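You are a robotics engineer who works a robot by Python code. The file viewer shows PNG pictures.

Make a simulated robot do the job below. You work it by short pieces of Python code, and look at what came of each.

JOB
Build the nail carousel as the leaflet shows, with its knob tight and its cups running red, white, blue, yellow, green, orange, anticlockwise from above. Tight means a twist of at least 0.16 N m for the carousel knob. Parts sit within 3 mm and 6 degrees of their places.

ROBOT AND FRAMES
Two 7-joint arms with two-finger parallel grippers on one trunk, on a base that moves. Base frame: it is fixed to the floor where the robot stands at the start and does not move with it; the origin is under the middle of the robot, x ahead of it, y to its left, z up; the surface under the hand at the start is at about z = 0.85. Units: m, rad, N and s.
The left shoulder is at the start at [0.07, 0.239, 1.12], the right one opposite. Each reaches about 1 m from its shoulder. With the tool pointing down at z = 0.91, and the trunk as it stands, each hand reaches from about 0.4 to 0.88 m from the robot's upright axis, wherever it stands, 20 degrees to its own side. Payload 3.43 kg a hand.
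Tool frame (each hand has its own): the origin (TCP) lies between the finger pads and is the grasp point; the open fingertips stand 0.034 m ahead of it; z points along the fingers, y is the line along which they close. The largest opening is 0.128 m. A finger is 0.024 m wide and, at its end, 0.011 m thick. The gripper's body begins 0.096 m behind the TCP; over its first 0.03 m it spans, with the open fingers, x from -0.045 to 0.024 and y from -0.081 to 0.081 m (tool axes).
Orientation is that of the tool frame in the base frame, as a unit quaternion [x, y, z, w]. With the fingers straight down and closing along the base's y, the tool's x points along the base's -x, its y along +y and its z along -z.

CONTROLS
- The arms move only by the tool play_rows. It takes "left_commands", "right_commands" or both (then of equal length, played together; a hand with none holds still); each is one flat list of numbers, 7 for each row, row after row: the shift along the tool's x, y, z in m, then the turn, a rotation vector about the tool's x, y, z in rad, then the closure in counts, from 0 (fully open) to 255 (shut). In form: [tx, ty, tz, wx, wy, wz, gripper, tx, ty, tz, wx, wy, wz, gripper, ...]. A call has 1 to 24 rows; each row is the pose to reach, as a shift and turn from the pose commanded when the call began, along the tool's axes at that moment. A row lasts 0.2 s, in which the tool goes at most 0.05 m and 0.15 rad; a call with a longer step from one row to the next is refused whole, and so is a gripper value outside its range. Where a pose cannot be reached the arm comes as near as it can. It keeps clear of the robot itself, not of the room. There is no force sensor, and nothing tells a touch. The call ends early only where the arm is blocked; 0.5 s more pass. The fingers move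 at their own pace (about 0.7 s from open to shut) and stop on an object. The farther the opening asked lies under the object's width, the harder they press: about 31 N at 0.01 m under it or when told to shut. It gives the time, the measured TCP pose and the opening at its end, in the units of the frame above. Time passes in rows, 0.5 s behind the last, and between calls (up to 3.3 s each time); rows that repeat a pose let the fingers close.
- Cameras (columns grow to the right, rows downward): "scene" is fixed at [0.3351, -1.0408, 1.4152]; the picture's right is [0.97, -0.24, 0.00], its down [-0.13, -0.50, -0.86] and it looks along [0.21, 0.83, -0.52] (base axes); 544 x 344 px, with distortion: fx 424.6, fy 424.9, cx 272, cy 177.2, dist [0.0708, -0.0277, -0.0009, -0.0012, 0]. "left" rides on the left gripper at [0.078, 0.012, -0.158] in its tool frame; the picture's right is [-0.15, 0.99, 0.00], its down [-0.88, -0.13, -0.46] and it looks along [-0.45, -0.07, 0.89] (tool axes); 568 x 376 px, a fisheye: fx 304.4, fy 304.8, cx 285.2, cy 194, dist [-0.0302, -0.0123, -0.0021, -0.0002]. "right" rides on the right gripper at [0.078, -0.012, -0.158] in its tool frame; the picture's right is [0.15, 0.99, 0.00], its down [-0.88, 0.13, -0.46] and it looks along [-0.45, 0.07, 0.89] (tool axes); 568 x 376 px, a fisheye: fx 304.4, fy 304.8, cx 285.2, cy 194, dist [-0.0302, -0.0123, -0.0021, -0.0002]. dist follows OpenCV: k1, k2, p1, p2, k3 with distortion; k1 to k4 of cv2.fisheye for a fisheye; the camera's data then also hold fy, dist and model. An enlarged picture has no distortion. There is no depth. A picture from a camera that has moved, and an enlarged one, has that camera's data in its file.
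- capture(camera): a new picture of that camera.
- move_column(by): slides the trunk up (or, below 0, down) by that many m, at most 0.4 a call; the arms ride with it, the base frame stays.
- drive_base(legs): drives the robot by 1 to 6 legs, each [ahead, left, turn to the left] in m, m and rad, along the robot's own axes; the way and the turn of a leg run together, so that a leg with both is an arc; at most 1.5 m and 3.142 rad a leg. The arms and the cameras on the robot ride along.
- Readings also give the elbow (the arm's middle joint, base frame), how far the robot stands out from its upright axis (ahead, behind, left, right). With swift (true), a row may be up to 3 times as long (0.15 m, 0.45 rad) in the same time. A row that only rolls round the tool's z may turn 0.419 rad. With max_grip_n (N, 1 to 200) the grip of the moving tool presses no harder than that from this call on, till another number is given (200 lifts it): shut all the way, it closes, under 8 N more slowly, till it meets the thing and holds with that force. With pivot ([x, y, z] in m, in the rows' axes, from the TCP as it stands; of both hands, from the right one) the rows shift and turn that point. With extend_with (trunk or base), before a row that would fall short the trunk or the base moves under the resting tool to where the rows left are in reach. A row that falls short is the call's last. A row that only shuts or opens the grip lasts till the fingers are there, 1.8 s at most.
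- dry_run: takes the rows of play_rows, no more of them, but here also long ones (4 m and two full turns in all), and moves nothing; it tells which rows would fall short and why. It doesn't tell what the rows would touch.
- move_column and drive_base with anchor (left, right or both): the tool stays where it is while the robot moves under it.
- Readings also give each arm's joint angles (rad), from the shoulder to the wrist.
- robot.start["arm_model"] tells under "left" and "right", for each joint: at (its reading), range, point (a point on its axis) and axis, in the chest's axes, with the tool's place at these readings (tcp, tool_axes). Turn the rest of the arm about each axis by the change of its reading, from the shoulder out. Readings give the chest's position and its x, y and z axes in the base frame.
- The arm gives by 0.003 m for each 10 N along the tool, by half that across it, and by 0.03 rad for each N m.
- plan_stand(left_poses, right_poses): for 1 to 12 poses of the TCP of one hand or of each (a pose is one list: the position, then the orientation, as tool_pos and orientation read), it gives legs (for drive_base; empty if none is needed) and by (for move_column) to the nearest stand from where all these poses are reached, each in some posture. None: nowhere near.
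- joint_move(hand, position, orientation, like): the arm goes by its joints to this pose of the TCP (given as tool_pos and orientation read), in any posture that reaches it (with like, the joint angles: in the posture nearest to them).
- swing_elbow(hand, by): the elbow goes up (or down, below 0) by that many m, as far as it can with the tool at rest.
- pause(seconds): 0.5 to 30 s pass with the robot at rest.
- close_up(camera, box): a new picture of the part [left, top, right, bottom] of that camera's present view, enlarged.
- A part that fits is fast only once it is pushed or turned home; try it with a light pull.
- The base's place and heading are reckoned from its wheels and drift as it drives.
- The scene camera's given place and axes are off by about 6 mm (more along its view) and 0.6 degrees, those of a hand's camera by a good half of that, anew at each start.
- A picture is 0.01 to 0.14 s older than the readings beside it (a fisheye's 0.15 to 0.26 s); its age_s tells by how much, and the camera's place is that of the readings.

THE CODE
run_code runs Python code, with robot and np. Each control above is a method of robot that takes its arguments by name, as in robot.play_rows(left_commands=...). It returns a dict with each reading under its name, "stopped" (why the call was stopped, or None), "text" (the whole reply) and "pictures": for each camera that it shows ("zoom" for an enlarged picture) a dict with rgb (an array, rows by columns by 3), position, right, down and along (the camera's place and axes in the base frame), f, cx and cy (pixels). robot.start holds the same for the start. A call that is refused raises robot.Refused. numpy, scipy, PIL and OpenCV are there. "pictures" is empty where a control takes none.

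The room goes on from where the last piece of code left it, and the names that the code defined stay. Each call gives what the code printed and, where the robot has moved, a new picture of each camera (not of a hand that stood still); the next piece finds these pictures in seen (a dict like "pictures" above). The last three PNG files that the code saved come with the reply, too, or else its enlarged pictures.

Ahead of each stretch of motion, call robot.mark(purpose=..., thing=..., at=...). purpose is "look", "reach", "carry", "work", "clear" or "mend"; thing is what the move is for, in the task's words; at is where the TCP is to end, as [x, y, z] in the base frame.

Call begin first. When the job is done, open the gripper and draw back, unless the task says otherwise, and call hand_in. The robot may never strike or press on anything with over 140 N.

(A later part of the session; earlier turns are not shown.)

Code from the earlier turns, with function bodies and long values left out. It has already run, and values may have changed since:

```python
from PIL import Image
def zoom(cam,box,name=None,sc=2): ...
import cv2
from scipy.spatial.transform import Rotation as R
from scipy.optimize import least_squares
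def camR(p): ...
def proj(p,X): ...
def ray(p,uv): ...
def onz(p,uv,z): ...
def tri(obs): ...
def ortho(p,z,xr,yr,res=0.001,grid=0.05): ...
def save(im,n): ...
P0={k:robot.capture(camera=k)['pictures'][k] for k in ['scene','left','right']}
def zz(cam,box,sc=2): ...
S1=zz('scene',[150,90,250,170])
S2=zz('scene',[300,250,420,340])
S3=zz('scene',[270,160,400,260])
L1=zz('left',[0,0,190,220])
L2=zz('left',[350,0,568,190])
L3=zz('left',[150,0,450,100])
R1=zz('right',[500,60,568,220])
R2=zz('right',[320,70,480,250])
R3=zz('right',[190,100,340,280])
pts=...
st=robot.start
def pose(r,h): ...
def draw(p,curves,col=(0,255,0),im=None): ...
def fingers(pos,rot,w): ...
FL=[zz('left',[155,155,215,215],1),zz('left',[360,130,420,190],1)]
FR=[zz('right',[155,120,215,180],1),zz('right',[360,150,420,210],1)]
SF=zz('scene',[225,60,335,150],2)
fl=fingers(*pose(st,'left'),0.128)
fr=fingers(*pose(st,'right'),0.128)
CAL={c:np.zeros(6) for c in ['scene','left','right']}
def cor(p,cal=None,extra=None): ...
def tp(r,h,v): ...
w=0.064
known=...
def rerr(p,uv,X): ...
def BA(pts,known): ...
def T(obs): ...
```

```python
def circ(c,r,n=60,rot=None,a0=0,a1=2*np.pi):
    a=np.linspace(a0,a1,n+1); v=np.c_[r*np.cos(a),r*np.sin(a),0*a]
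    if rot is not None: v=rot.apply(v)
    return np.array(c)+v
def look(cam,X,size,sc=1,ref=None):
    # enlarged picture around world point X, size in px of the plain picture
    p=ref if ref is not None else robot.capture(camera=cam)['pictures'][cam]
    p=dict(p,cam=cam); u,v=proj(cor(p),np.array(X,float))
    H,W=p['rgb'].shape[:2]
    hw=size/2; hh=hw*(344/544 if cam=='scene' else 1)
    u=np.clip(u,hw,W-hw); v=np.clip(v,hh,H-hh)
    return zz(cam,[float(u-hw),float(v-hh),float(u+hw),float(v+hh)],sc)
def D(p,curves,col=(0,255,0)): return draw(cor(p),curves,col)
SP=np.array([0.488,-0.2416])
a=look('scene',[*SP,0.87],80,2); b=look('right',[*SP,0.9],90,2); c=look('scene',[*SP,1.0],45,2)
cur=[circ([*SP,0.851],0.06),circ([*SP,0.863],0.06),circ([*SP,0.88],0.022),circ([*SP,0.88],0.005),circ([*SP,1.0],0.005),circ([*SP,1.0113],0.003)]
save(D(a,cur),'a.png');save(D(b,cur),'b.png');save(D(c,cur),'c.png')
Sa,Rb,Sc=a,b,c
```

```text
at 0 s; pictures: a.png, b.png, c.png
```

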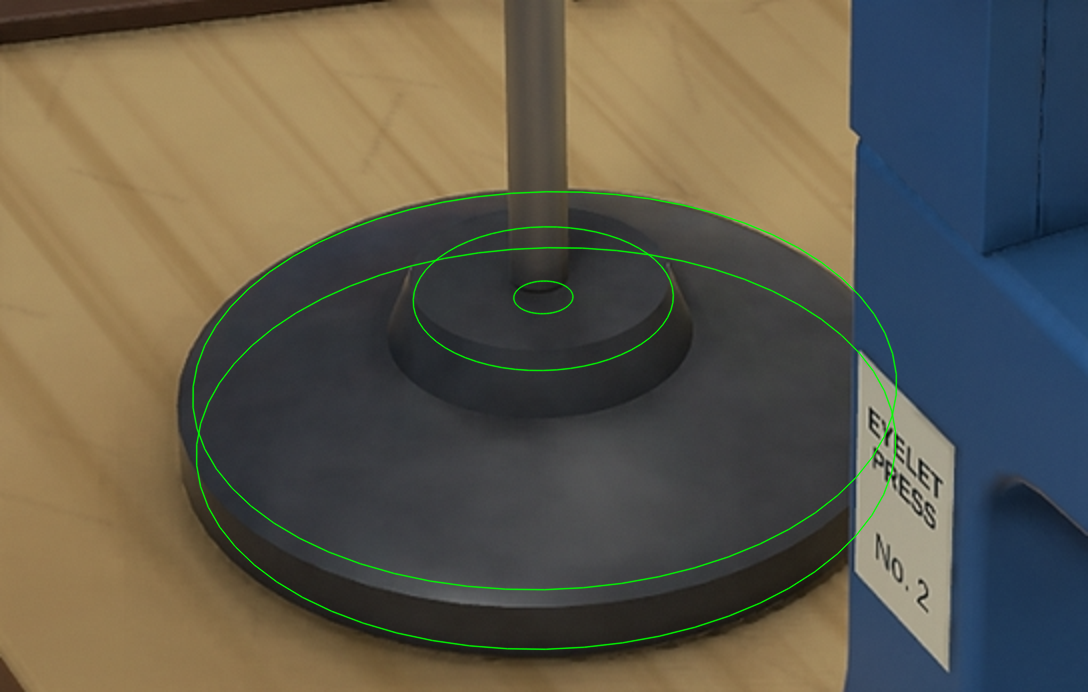

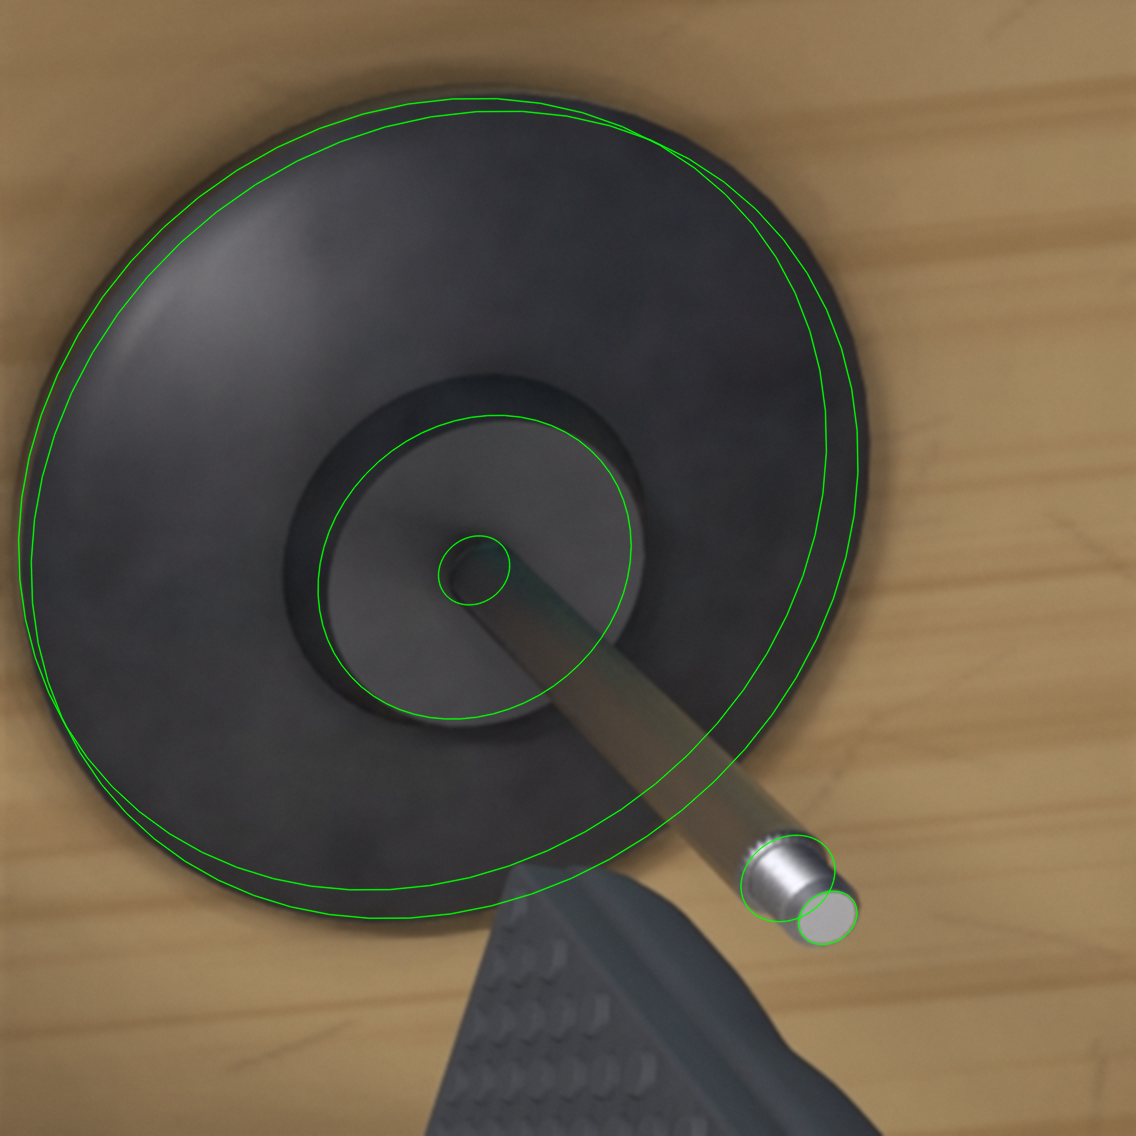

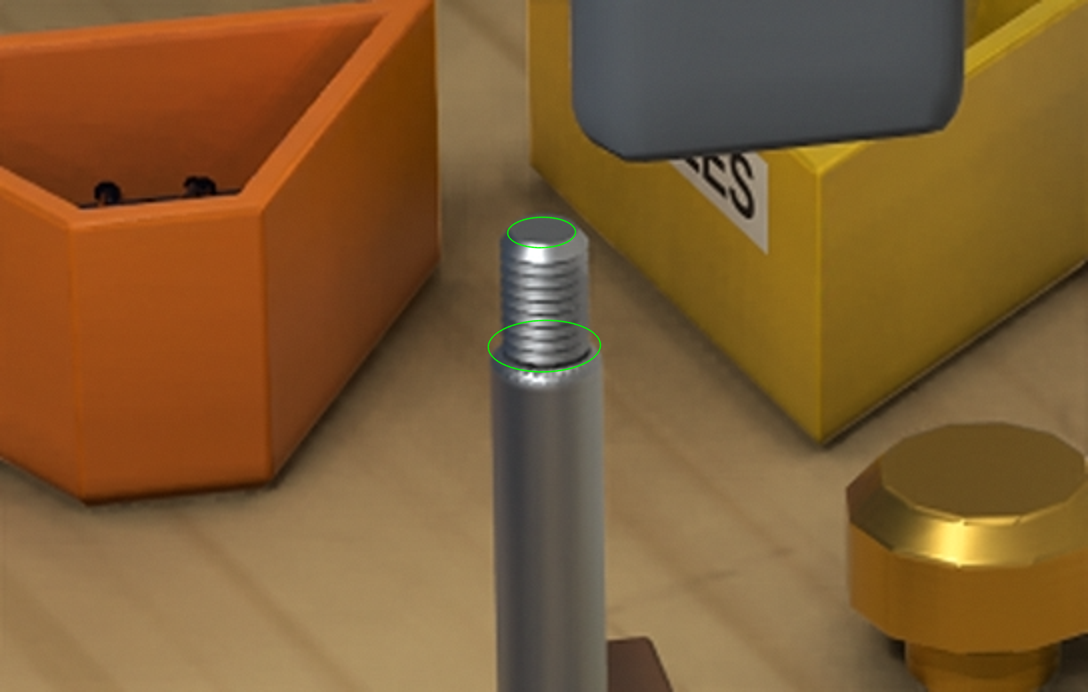

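```python
ZT=0.851
a=look('scene',[0.635,-0.235,0.87],60,2); b=look('right',[0.635,-0.235,0.87],60,1); c=look('left',[0.635,-0.235,0.87],70,1)
d=look('left',[0.69,0.37,0.87],70,1); e=look('right',[0.69,0.37,0.87],40,1)
G=[a,b,c];W=[d,e]
save(a['rgb'],'a.png'); save(np.hstack([b['rgb'],c['rgb']]),'b.png'); save(np.hstack([d['rgb'],e['rgb']]),'c.png')
AM=st['arm_model']
def fk(h,q,chest=None):
    m=AM[h]; Rt=np.eye(3); t=np.zeros(3); P=[]
    for i in range(7):
        ax=np.array(m['axis'][i]); pt=np.array(m['point'][i])
        P.append(Rt@pt+t)
        Ri=R.from_rotvec(ax/np.linalg.norm(ax)*(q[i]-m['at'][i])).as_matrix()
        t=t+Rt@(pt-Ri@pt); Rt=Rt@Ri
    c=np.array(st['chest position']) if chest is None else np.array(chest)
    return Rt@np.array(m['tcp'])+t+c, R.from_matrix(Rt@np.array(m['tool_axes']).T), np.array(P)+c
for h in ('left','right'): print(fk(h,AM[h]['at'])[0],fk(h,AM[h]['at'])[1].as_quat())
DOWN=R.from_quat([0,1,0,0])
def ori(yaw,tilt=0):
    # yaw (deg) about the vertical; yaw 0: camera on the robot's side. tilt>0 leans the fingertips ahead (away from the camera side)
    return R.from_euler('z',yaw,degrees=True)*R.from_euler('y',-tilt,degrees=True)*DOWN
def PP(p,yaw,tilt=0): return [float(x) for x in p]+[float(x) for x in ori(yaw,tilt).as_quat()]
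Lp=[PP([0.377,0.181,0.886],0),PP([0.488,-0.242,1.08],-30),PP([0.488,-0.242,0.92],-30),PP([0.52,0.232,0.9],0),PP([0.334,0.125,0.9],0),PP([0.69,0.37,0.9],0),PP([0.39,0.05,0.9],0)]
Rp=[PP([0.676,-0.529,0.89],0),PP([0.55,-0.58,0.9],0),PP([0.62,-0.23,0.9],0),PP([0.488,-0.242,1.08],0)]
print(robot.plan_stand(left_poses=Lp,right_poses=Rp))
```

```text
[0.6734 0.0271 1.1076] [-0.0005  1.     -0.0008  0.0032]
[ 0.4563 -0.3869  1.1687] [-0.0003  1.     -0.0008  0.0033]
{'stopped': None, 'text': 'legs: [[0.075, -0.075, 0.0]]\nby: 0.3', 'legs': [[0.075, -0.075, 0.0]], 'by': 0.3, 'pictures': {}}
at 0 s; pictures: scene, a.png, b.png, c.png
```

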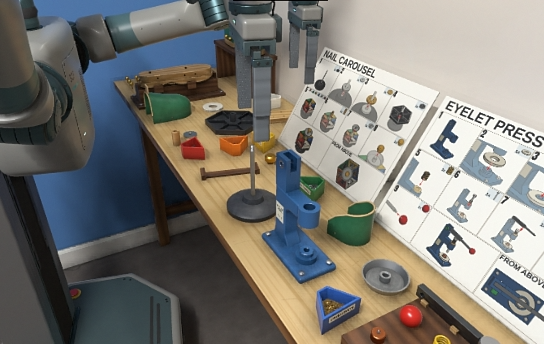

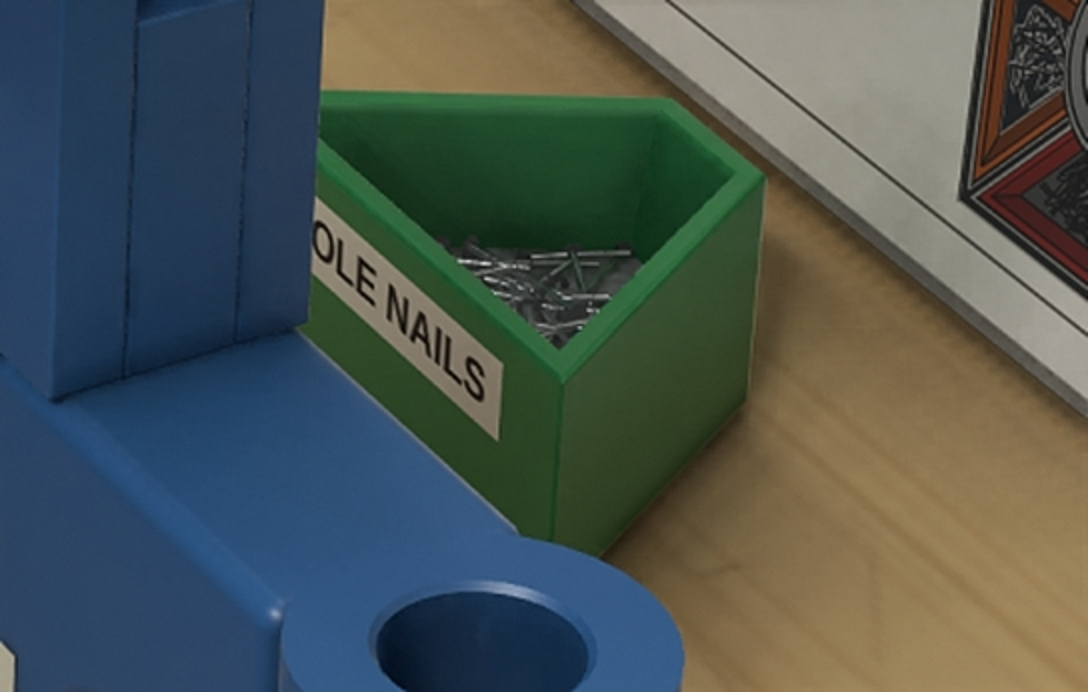

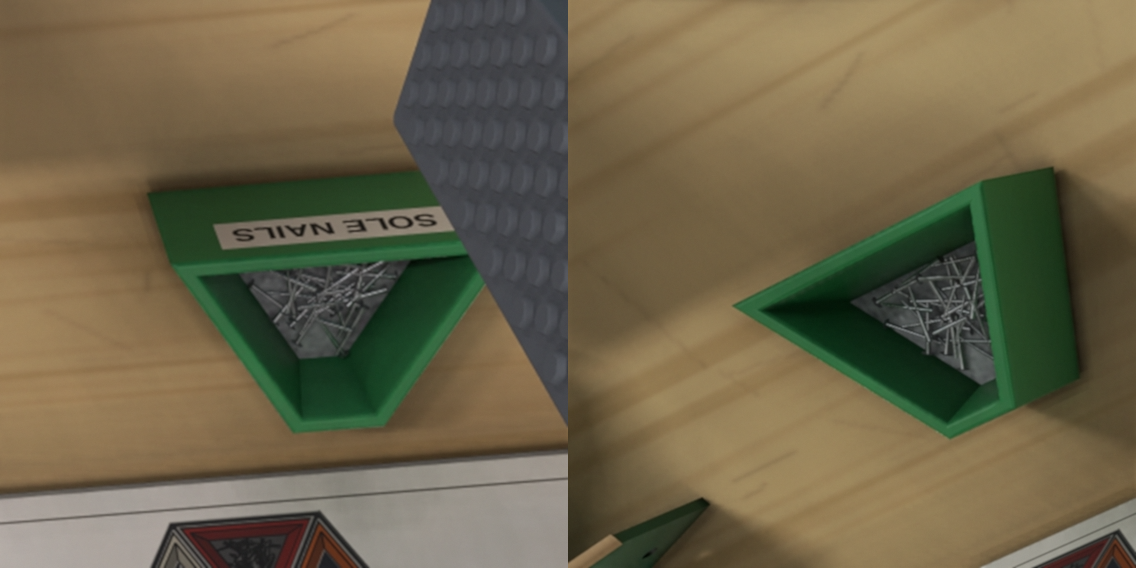

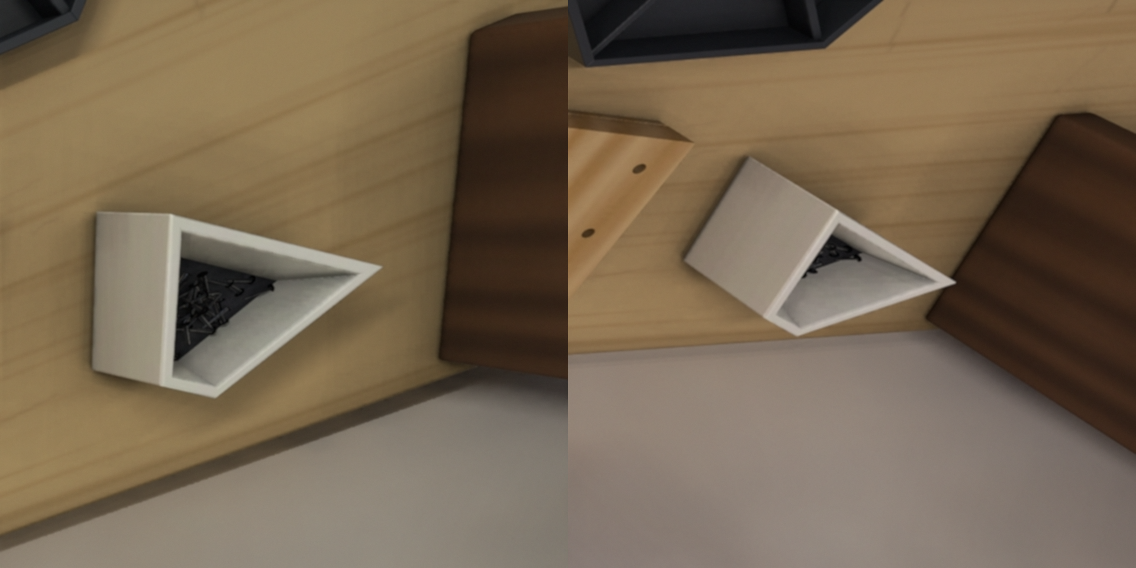

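```python
ZC=0.888
def oz(p,uvs,z): return onz(cor(p),uvs,z)
# corners: two wide ones first, then two narrow ones
corn={
'green':np.array([oz(G[2],(734-568,305),ZC),oz(G[2],(981-568,183),ZC),oz(G[1],(385,427),ZC),oz(G[1],(295,432),ZC)]),
'white':oz(W[0],[(171,214),(381,267),(216,397),(163,385)],ZC),
'red':oz(L1,[(959,376),(1116,291),(1017,152),(970,178)],ZC),
'orange':oz(L3,[(518,116),(547,440),(386,352),(374,272)],ZC),
'yellow':oz(L3,[(409,575),(613,481),(582,660),(529,684)],ZC),
'blue':oz(S2,[(260,537),(554,370),(292,280),(213,320)],ZC)}
CUP={}
for k,c in corn.items():
    mw=(c[0]+c[1])/2; mn=(c[2]+c[3])/2; e=c[1]-c[0]; n=np.array([e[1],-e[0],0]); n/=np.linalg.norm(n); n*=np.sign(n@(mw-mn))
    CUP[k]=(mw,np.degrees(np.arctan2(n[1],n[0])))
    print(k,'wide mid',mw,'out dir',round(CUP[k][1],1),'wide',np.linalg.norm(e).round(4),'narrow',np.linalg.norm(c[2]-c[3]).round(4),'depth',(n@(mw-mn)).round(4))
print('green z',T([(G[0],(562,383)),(G[1],(174,267)),(G[2],(734-568,305))]),T([(G[0],(767,178)),(G[1],(295,432)),(G[2],(950-568,438))]))
tr=oz(L2,[(389,419),(491,575),(408,781),(254,845),(151,743),(204,523)],0.868); c=tr.mean(0); print('tray',c,np.linalg.norm(tr-c,axis=1),np.degrees(np.arctan2(tr[:,1]-c[1],tr[:,0]-c[0])))
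a=look('scene',[0.53,-0.38,1.0],90,2); save(a['rgb'],'a.png'); PT=a
b=look('scene',[0.575,-0.045,0.865],30,2); save(b['rgb'],'b.png'); KS=b
c=look('left',[0.575,-0.045,0.865],40,1); save(c['rgb'],'c.png'); KL=c
```

```text
green wide mid [ 0.6158 -0.2249  0.888 ] out dir -165.8 wide 0.0804 narrow 0.0222 depth 0.0502
white wide mid [0.6614 0.3652 0.888 ] out dir 160.1 wide 0.0811 narrow 0.0216 depth 0.0511
red wide mid [0.3944 0.0518 0.888 ] out dir 10.9 wide 0.08 narrow 0.0219 depth 0.0502
orange wide mid [0.4951 0.0661 0.888 ] out dir 89.8 wide 0.0824 narrow 0.0208 depth 0.0517
yellow wide mid [0.5608 0.049  0.888 ] out dir -166.8 wide 0.0803 narrow 0.0223 depth 0.051
blue wide mid [ 0.5584 -0.6065  0.888 ] out dir -70.4 wide 0.0811 narrow 0.022 depth 0.0514
green z (array([ 0.6262, -0.2658,  0.8855]), [0.0005, 0.0008, 0.0004]) (array([ 0.6687, -0.2245,  0.8853]), [0.0004, 0.0005, 0.0004])
tray [0.5201 0.2319 0.868 ] [0.0919 0.0924 0.092  0.0908 0.0938 0.0903] [ 164.2154  104.7526   44.6489  -16.4758  -74.9305 -135.969 ]
at 0 s; pictures: a.png, b.png, c.png
```

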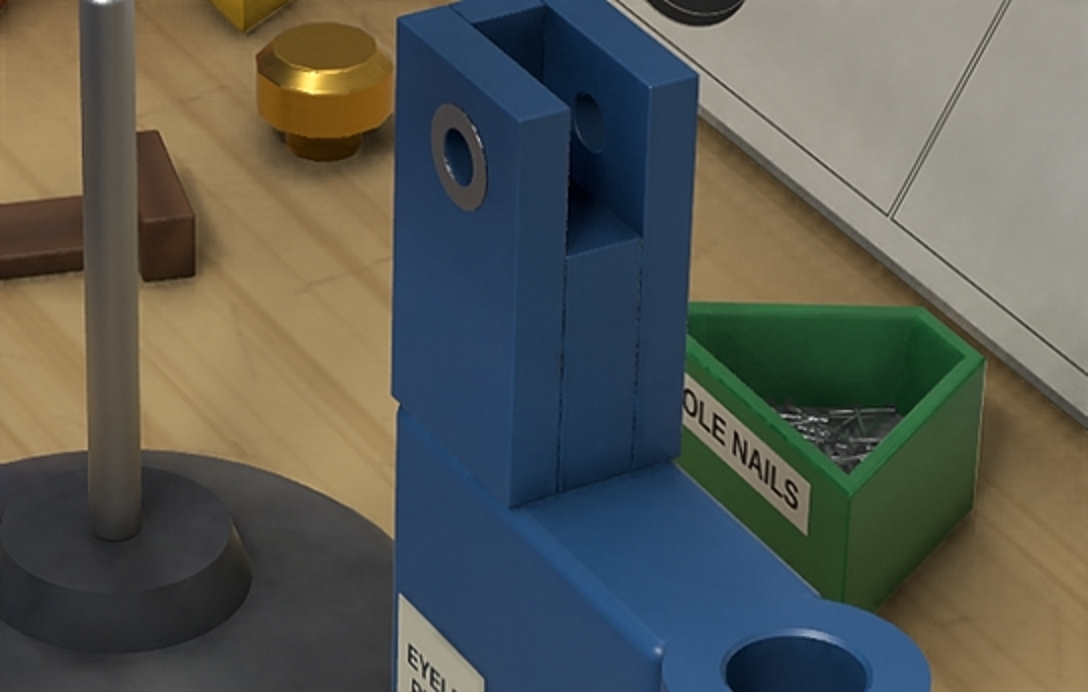

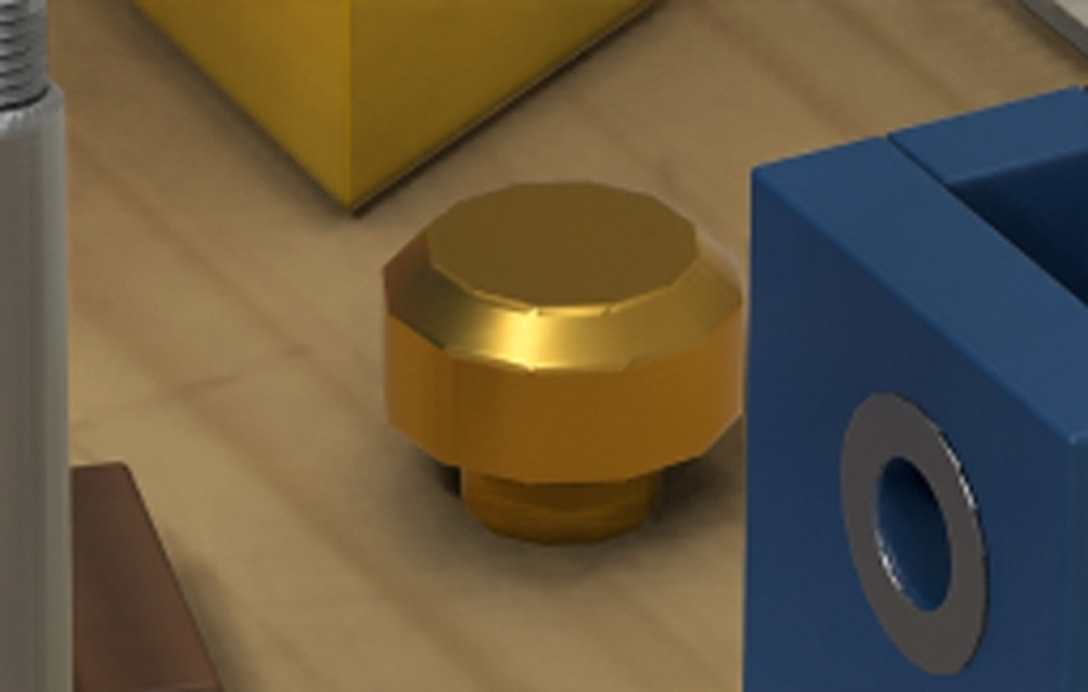

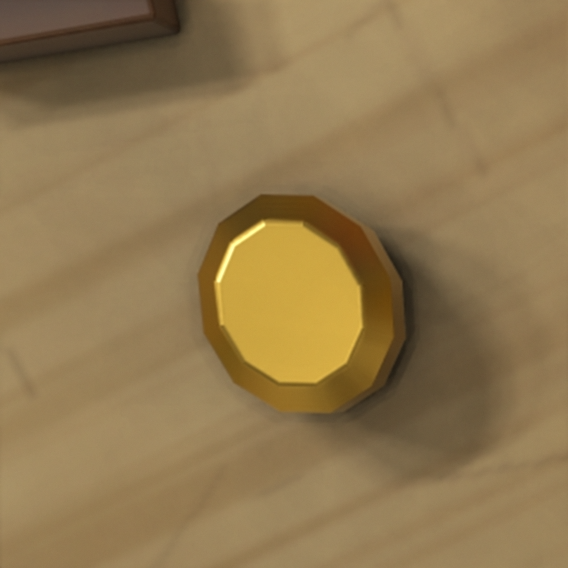

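```python
print('press',T([(PT,(398,17)),(R3,(825,550))]),T([(PT,(520,122)),(R3,(604,572))]),T([(PT,(698,73)),(R3,(622,728))]))
print('knob top',T([(KS,(562,244)),(KL,(289,302))]))
S0=dict(P0['scene'],cam='scene'); L0=dict(P0['left'],cam='left'); R0=dict(P0['right'],cam='right')
print('leaflet bottom-left',oz(L3,(595,710),0.853),'bottom right',oz(R3,(767,918),0.853))
# dish
a=look('scene',[0.676,-0.529,0.86],70,2); b=look('right',[0.676,-0.529,0.86],60,1)
DC=np.array([0.6764,-0.5292])
cur=[circ([*DC,0.866],0.04),circ([*DC,0.851],0.034),circ([*DC,0.864],0.009),circ([*DC,0.864],0.0055)]
save(D(a,cur),'a.png');save(D(b,cur),'b.png')
c=look('scene',[0.36,0.15,0.865],45,2)
cur=[circ([0.3768,0.1806,0.8572],0.022),circ([0.3768,0.1806,0.851],0.022),circ([0.3768,0.1806,0.8572],0.006),circ([0.3339,0.1246,0.8959],0.012),circ([0.3339,0.1246,0.8959],0.006),circ([0.3339,0.1246,0.851],0.012)]
save(D(c,cur),'c.png')
def ik(h,p,ro,q0,chest,margin=0.0):
    lo,hi=np.array(AM[h]['range']).T
    def f(q):
        a,b,_=fk(h,q,chest); return np.r_[(a-p)*10,(b*ro.inv()).as_rotvec()*2,(q-q0)*0.01]
    s=least_squares(f,np.clip(q0,lo+margin+1e-3,hi-margin-1e-3),bounds=(lo+margin,hi-margin),max_nfev=40)
    return s.x,np.linalg.norm(s.fun[:6])
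```

```text
press (array([ 0.5101, -0.3627,  1.0521]), [0.0002, 0.0002]) (array([ 0.5198, -0.3986,  1.0517]), [0.0, 0.0]) (array([ 0.5495, -0.3917,  1.0524]), [0.0002, 0.0002])
knob top (array([ 0.5766, -0.0439,  0.8742]), [0.0003, 0.0003])
leaflet bottom-left [0.6287 0.0785 0.853 ] bottom right [ 0.7342 -0.328   0.853 ]
at 0 s; pictures: a.png, b.png, c.png
```

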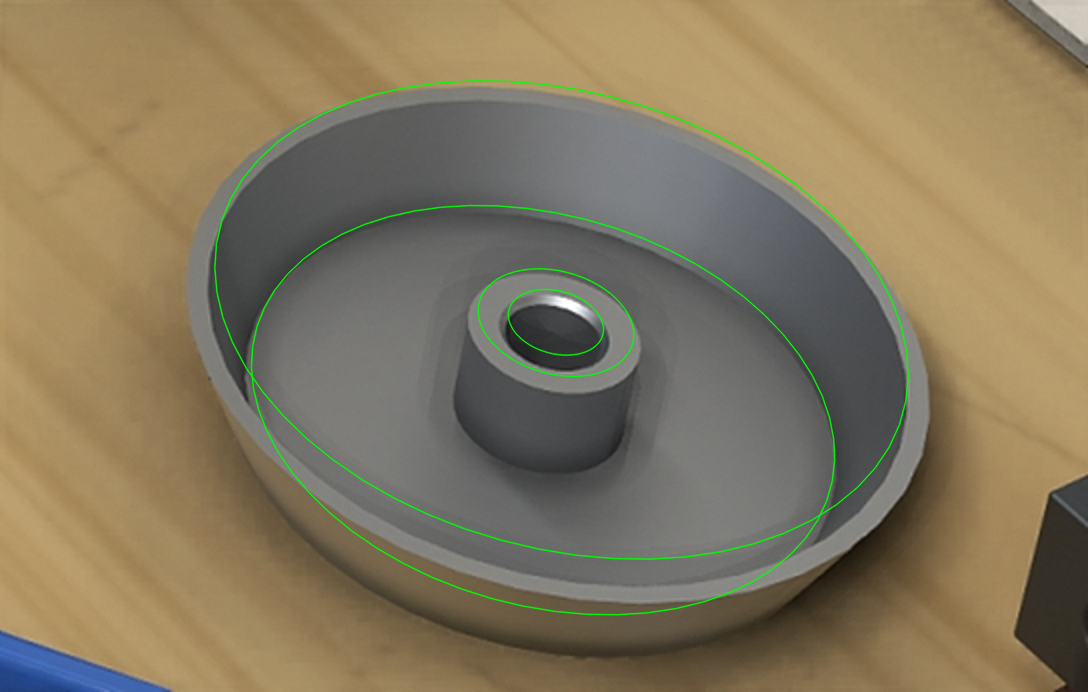

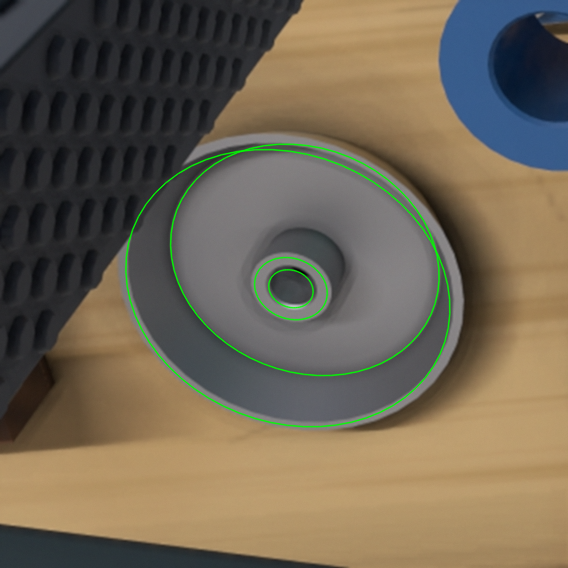

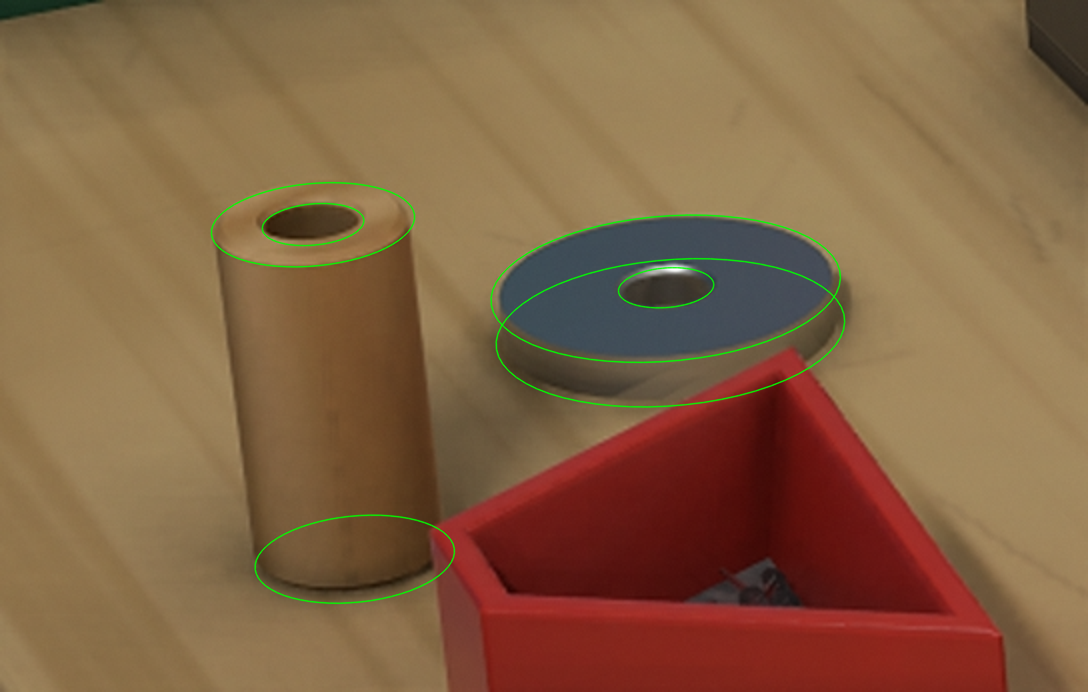

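```python
for h,L in (('left',Lp),('right',Rp)):
    for p in L:
        r=robot.plan_stand(**{h+'_poses':[p]}); print(h,np.array(p[:3]),r['text'].replace('\n',' '))
c0=np.array(st['chest position'])
rng=np.random.default_rng(0)
def best(h,p,ro,chest,n=6):
    lo,hi=np.array(AM[h]['range']).T; out=None
    for m in (0.3,0.15,0.03):
        for i in range(n):
            q0=np.array(AM[h]['at']) if i==0 else np.array([0.8,1.0,-0.8*(1 if h=='left' else -1),1.5,1.5,-1.2,0])+rng.normal(0,0.7,7)
            q,e=ik(h,np.array(p),ro,q0,chest,m)
            if e<0.01: return m,q
    return None,None
import time; t=time.time()
for dz in (0.1,0.25):
    for h,L in (('left',Lp),('right',Rp)):
        for p in L:
            print(dz,h,np.array(p[:3]),*best(h,p[:3],R.from_quat(p[3:]),c0+[0,0,dz],3))
print(time.time()-t)
```

```text
left [0.377 0.181 0.886] legs: [] by: 0.0
left [ 0.488 -0.242  1.08 ] legs: [[0.0, -0.075, 0.0]] by: 0.0
left [ 0.488 -0.242  0.92 ] legs: [[0.0, -0.075, 0.0]] by: 0.0
left [0.52  0.232 0.9  ] legs: [] by: 0.0
left [0.334 0.125 0.9  ] legs: [] by: -0.1
left [0.69 0.37 0.9 ] legs: [[0.075, 0.0, 0.0]] by: 0.0
left [0.39 0.05 0.9 ] legs: [] by: 0.0
right [ 0.676 -0.529  0.89 ] legs: [[0.075, 0.0, 0.0]] by: 0.0
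right [ 0.55 -0.58  0.9 ] legs: [] by: 0.0
right [ 0.62 -0.23  0.9 ] legs: [] by: 0.0
right [ 0.488 -0.242  1.08 ] legs: [] by: 0.0
0.1 left [0.377 0.181 0.886] 0.03 [ 1.0695  0.7697 -1.3447  2.4649  1.2462 -1.7613  1.6236]
0.1 left [ 0.488 -0.242  1.08 ] 0.03 [ 1.5616 -0.2982 -1.2892  1.3303  1.4965 -1.8457  1.0941]
0.1 left [ 0.488 -0.242  0.92 ] 0.03 [ 1.3278 -0.2696 -1.4681  1.3496  1.3079 -1.6808  1.0694]
0.1 left [0.52  0.232 0.9  ] 0.3 [ 1.1829  0.8214 -1.3049  2.0572  1.3313 -1.673   1.1889]
0.1 left [0.334 0.125 0.9  ] None None
0.1 left [0.69 0.37 0.9 ] 0.3 [ 1.2788  0.7797 -1.2969  1.3587  1.3562 -1.5944  0.5486]
0.1 left [0.39 0.05 0.9 ] 0.15 [ 1.1228  0.3908 -1.3681  2.3012  1.2733 -1.8571  1.8254]
0.1 right [ 0.676 -0.529  0.89 ] 0.3 [ 1.0538  0.8624 -0.8568  1.1576  1.1472 -1.7071  0.1475]
0.1 right [ 0.55 -0.58  0.9 ] 0.3 [ 0.7367  1.1614 -0.6356  1.5555  1.2688 -1.7071  0.2265]
0.1 right [ 0.62 -0.23  0.9 ] 0.3 [ 1.1827  0.6801 -1.2189  1.7076  1.2899 -1.7071  0.9554]
0.1 right [ 0.488 -0.242  1.08 ] 0.3 [ 1.7005  0.8892 -1.4529  2.1517  1.7646 -1.7071  1.2809]
0.25 left [0.377 0.181 0.886] 0.15 [ 0.8431  0.7666 -1.5158  2.2464  0.8845 -1.5448  1.4748]
0.25 left [ 0.488 -0.242  1.08 ] 0.03 [ 1.3417 -0.2704 -1.4572  1.354   1.3197 -1.6921  1.0734]
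0.25 left [ 0.488 -0.242  0.92 ] 0.03 [ 1.1261 -0.281  -1.6182  1.1883  1.1484 -1.489   0.9738]
0.25 left [0.52  0.232 0.9  ] 0.3 [ 0.9928  0.7782 -1.4383  1.8886  1.0979 -1.439   1.1151]
0.25 left [0.334 0.125 0.9  ] 0.15 [ 0.8115  0.623  -1.5359  2.3333  0.8427 -1.6864  1.6556]
0.25 left [0.69 0.37 0.9 ] 0.3 [ 1.1043  0.6983 -1.3648  1.1738  1.2809 -1.3471  0.472 ]
0.25 left [0.39 0.05 0.9 ] 0.3 [ 0.8908  0.4288 -1.519   2.1174  0.9226 -1.6809  1.6357]
0.25 right [ 0.676 -0.529  0.89 ] 0.3 [ 0.8341  0.1818  0.661   0.9285 -0.3715 -1.7071 -0.64  ]
0.25 right [ 0.55 -0.58  0.9 ] 0.3 [ 0.5554  1.0409 -0.6616  1.3841  1.1412 -1.4607  0.1462]
0.25 right [ 0.62 -0.23  0.9 ] 0.3 [ 0.9667  0.6212 -1.2474  1.5415  1.0954 -1.5068  0.8557]
0.25 right [ 0.488 -0.242  1.08 ] 0.3 [ 1.2106  0.8781 -1.2784  2.1748  1.3926 -1.7071  1.2512]
14.431977987289429
at 0 s; pictures: scene
```

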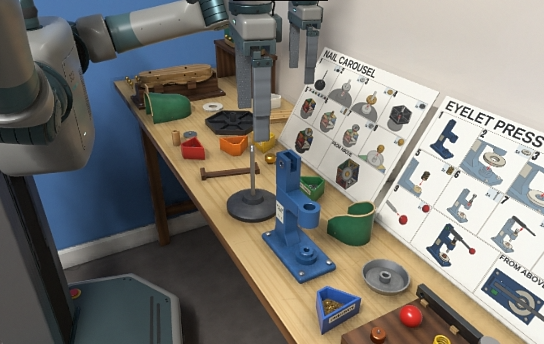

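```python
robot.mark(purpose='reach',thing='nail carousel parts',at=[0.677,0.026,1.35])
r=robot.move_column(by=0.25); print(r['text'])
cur=r
```

```text
clock: 3.7
left_tool_pos: [0.6783, 0.0244, 1.3515]
left_orientation: [-0.001, 1.0, 0.001, -0.001]
left_grip_width: 0.128
left_joint angles: [1.724, 0.148, -1.175, 1.166, 1.548, -2.016, 1.044]
left_elbow: [0.4892, 0.2738, 1.4474]
right_tool_pos: [0.4613, -0.3897, 1.4132]
right_orientation: [0.0, 1.0, 0.001, -0.001]
right_grip_width: 0.1278
right_joint angles: [-0.183, 2.328, 0.435, 1.911, 2.325, -1.471, 0.543]
right_elbow: [0.1545, -0.5434, 1.6619]
trunk travel left (down, up): [-0.85, 0.09]
robot x, y, heading: [0.0009, 0.0039, -0.001]
stands out: [0.735, 0.299, 0.356, 0.632]
chest position: [0.0056, -0.0012, 1.3683]
chest axes: [[1.0, 0.0, -0.0041], [0.0, 1.0, 0.0015], [0.0041, -0.0015, 1.0]]
at 4 s; pictures: scene, right, left
```

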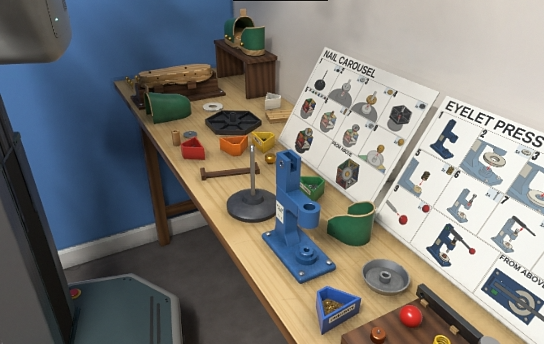

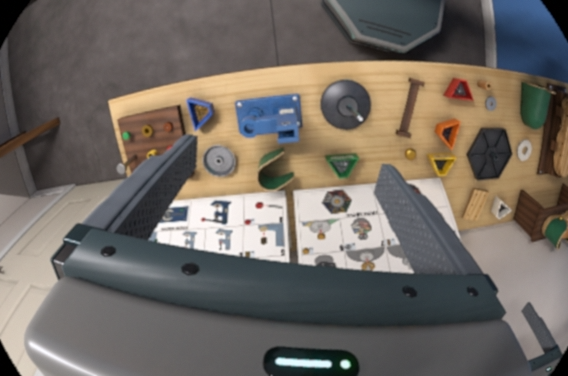

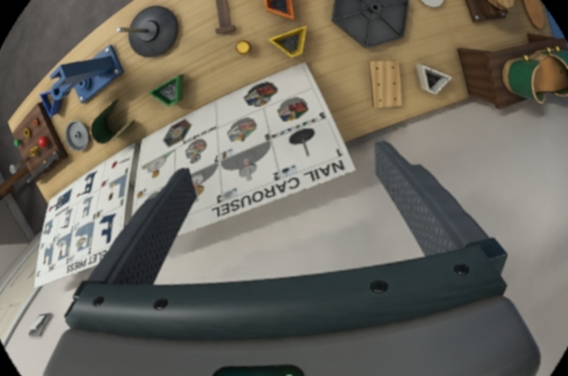

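```python
P1={k:dict(v,cam=k) for k,v in seen.items()}
a=zz('left',[420,0,568,110]); b=zz('right',[490,50,568,250]); c=zz('scene',[195,5,315,130])
save(a['rgb'],'a.png');save(b['rgb'],'b.png');save(c['rgb'],'c.png')
for h in ('left','right'):
    p,ro=pose(cur,h); print(h,ro.inv().apply(P1[h]['position']-p))
```

```text
left [ 0.0776  0.0121 -0.1577]
right [ 0.0777 -0.0106 -0.1581]
at 4 s; pictures: a.png, b.png, c.png
```

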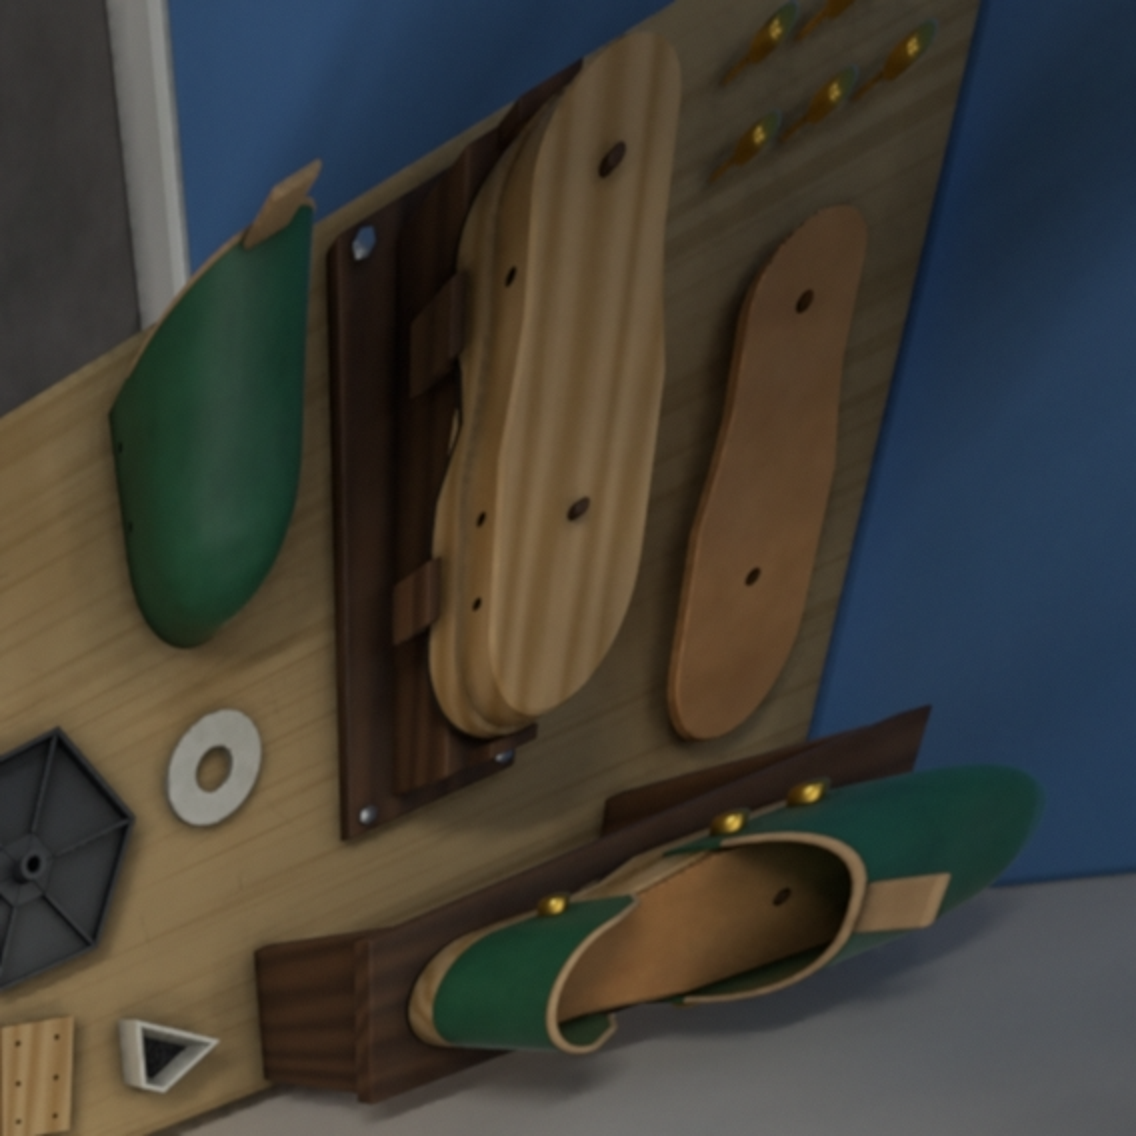

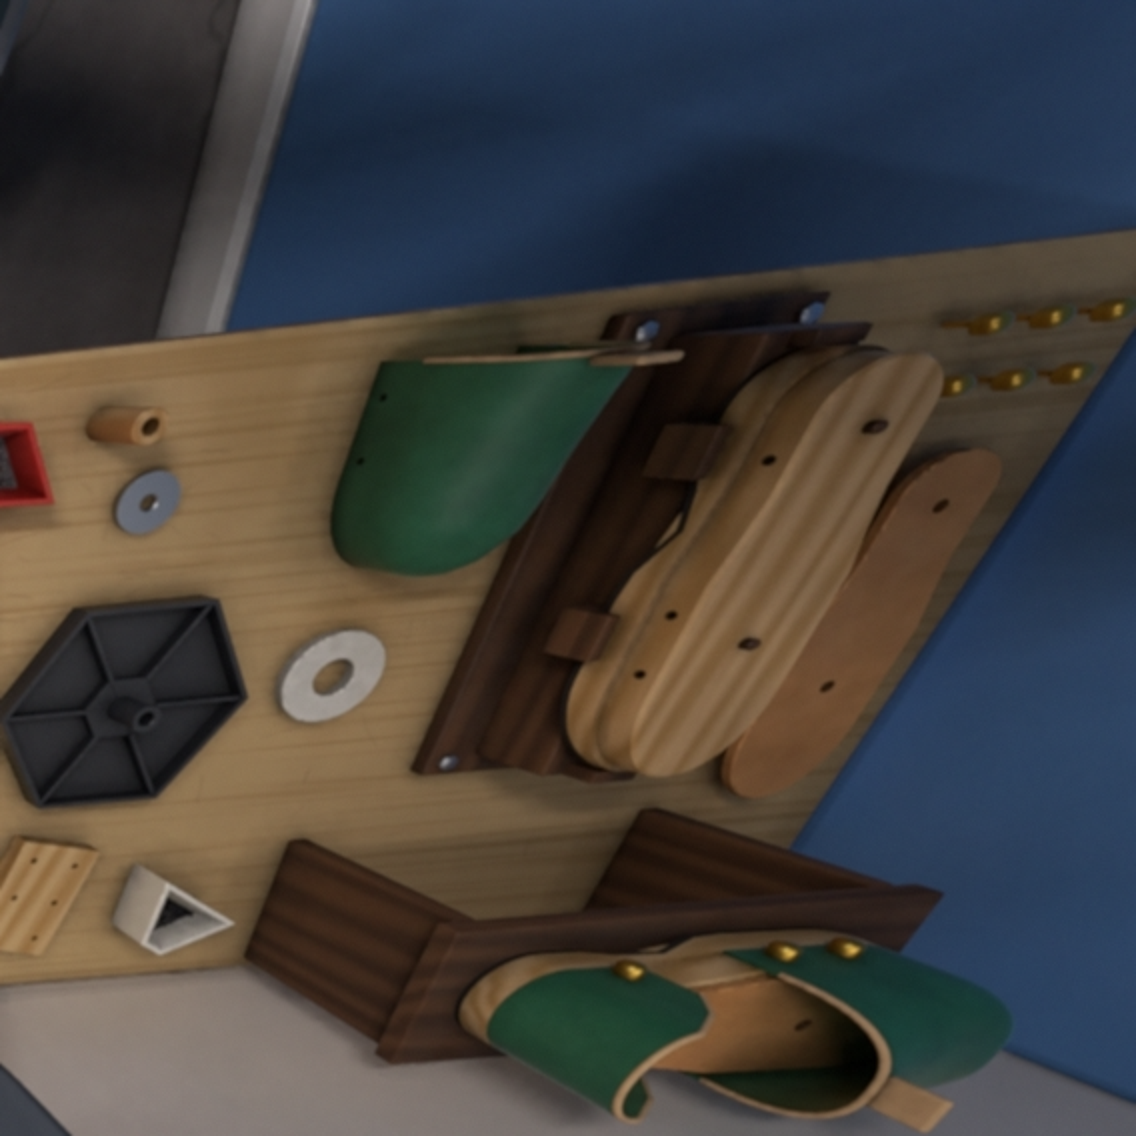

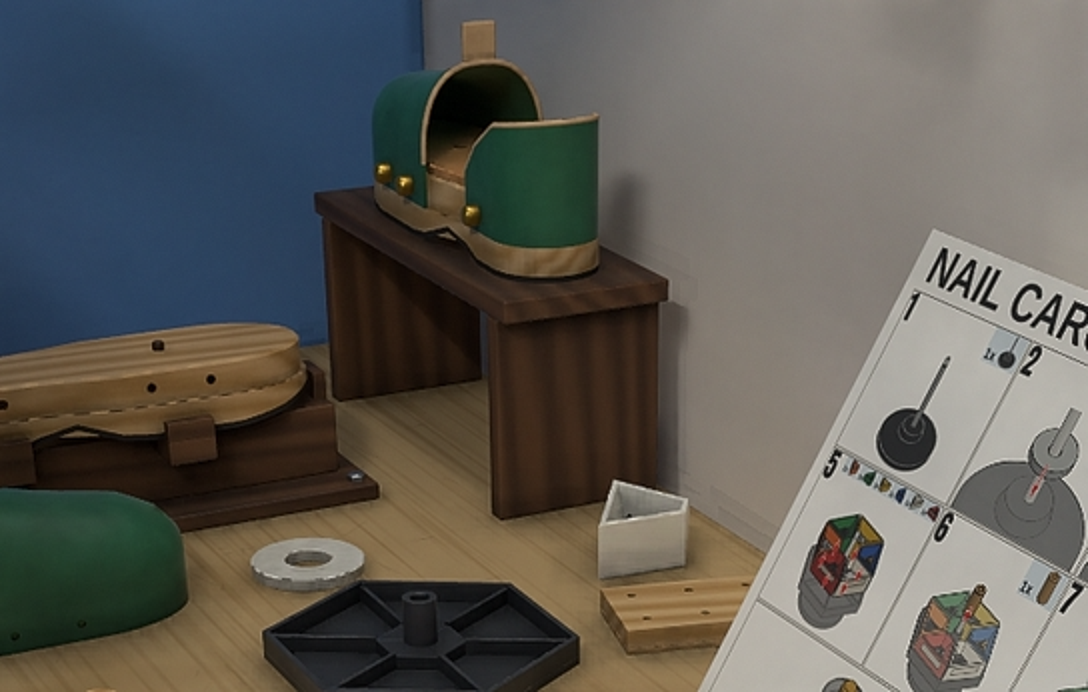

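```python
a=zz('right',[0,60,200,240]); b=zz('left',[0,60,150,220]); c=zz('right',[180,70,380,220])
save(a['rgb'],'a.png');save(b['rgb'],'b.png');save(c['rgb'],'c.png')
print({k:v for k,v in cur.items() if k not in('text','pictures')})
```

```text
{'stopped': None, 'clock': 3.7, 'left_tool_pos': [0.6783, 0.0244, 1.3515], 'left_orientation': [-0.001, 1.0, 0.001, -0.001], 'left_grip_width': 0.128, 'left_joint angles': [1.724, 0.148, -1.175, 1.166, 1.548, -2.016, 1.044], 'left_elbow': [0.4892, 0.2738, 1.4474], 'right_tool_pos': [0.4613, -0.3897, 1.4132], 'right_orientation': [0.0, 1.0, 0.001, -0.001], 'right_grip_width': 0.1278, 'right_joint angles': [-0.183, 2.328, 0.435, 1.911, 2.325, -1.471, 0.543], 'right_elbow': [0.1545, -0.5434, 1.6619], 'trunk travel left (down, up)': [-0.85, 0.09], 'robot x, y, heading': [0.0009, 0.0039, -0.001], 'stands out': [0.735, 0.299, 0.356, 0.632], 'chest position': [0.0056, -0.0012, 1.3683], 'chest axes': [[1.0, 0.0, -0.0041], [0.0, 1.0, 0.0015], [0.0041, -0.0015, 1.0]]}
at 4 s; pictures: a.png, b.png, c.png
```

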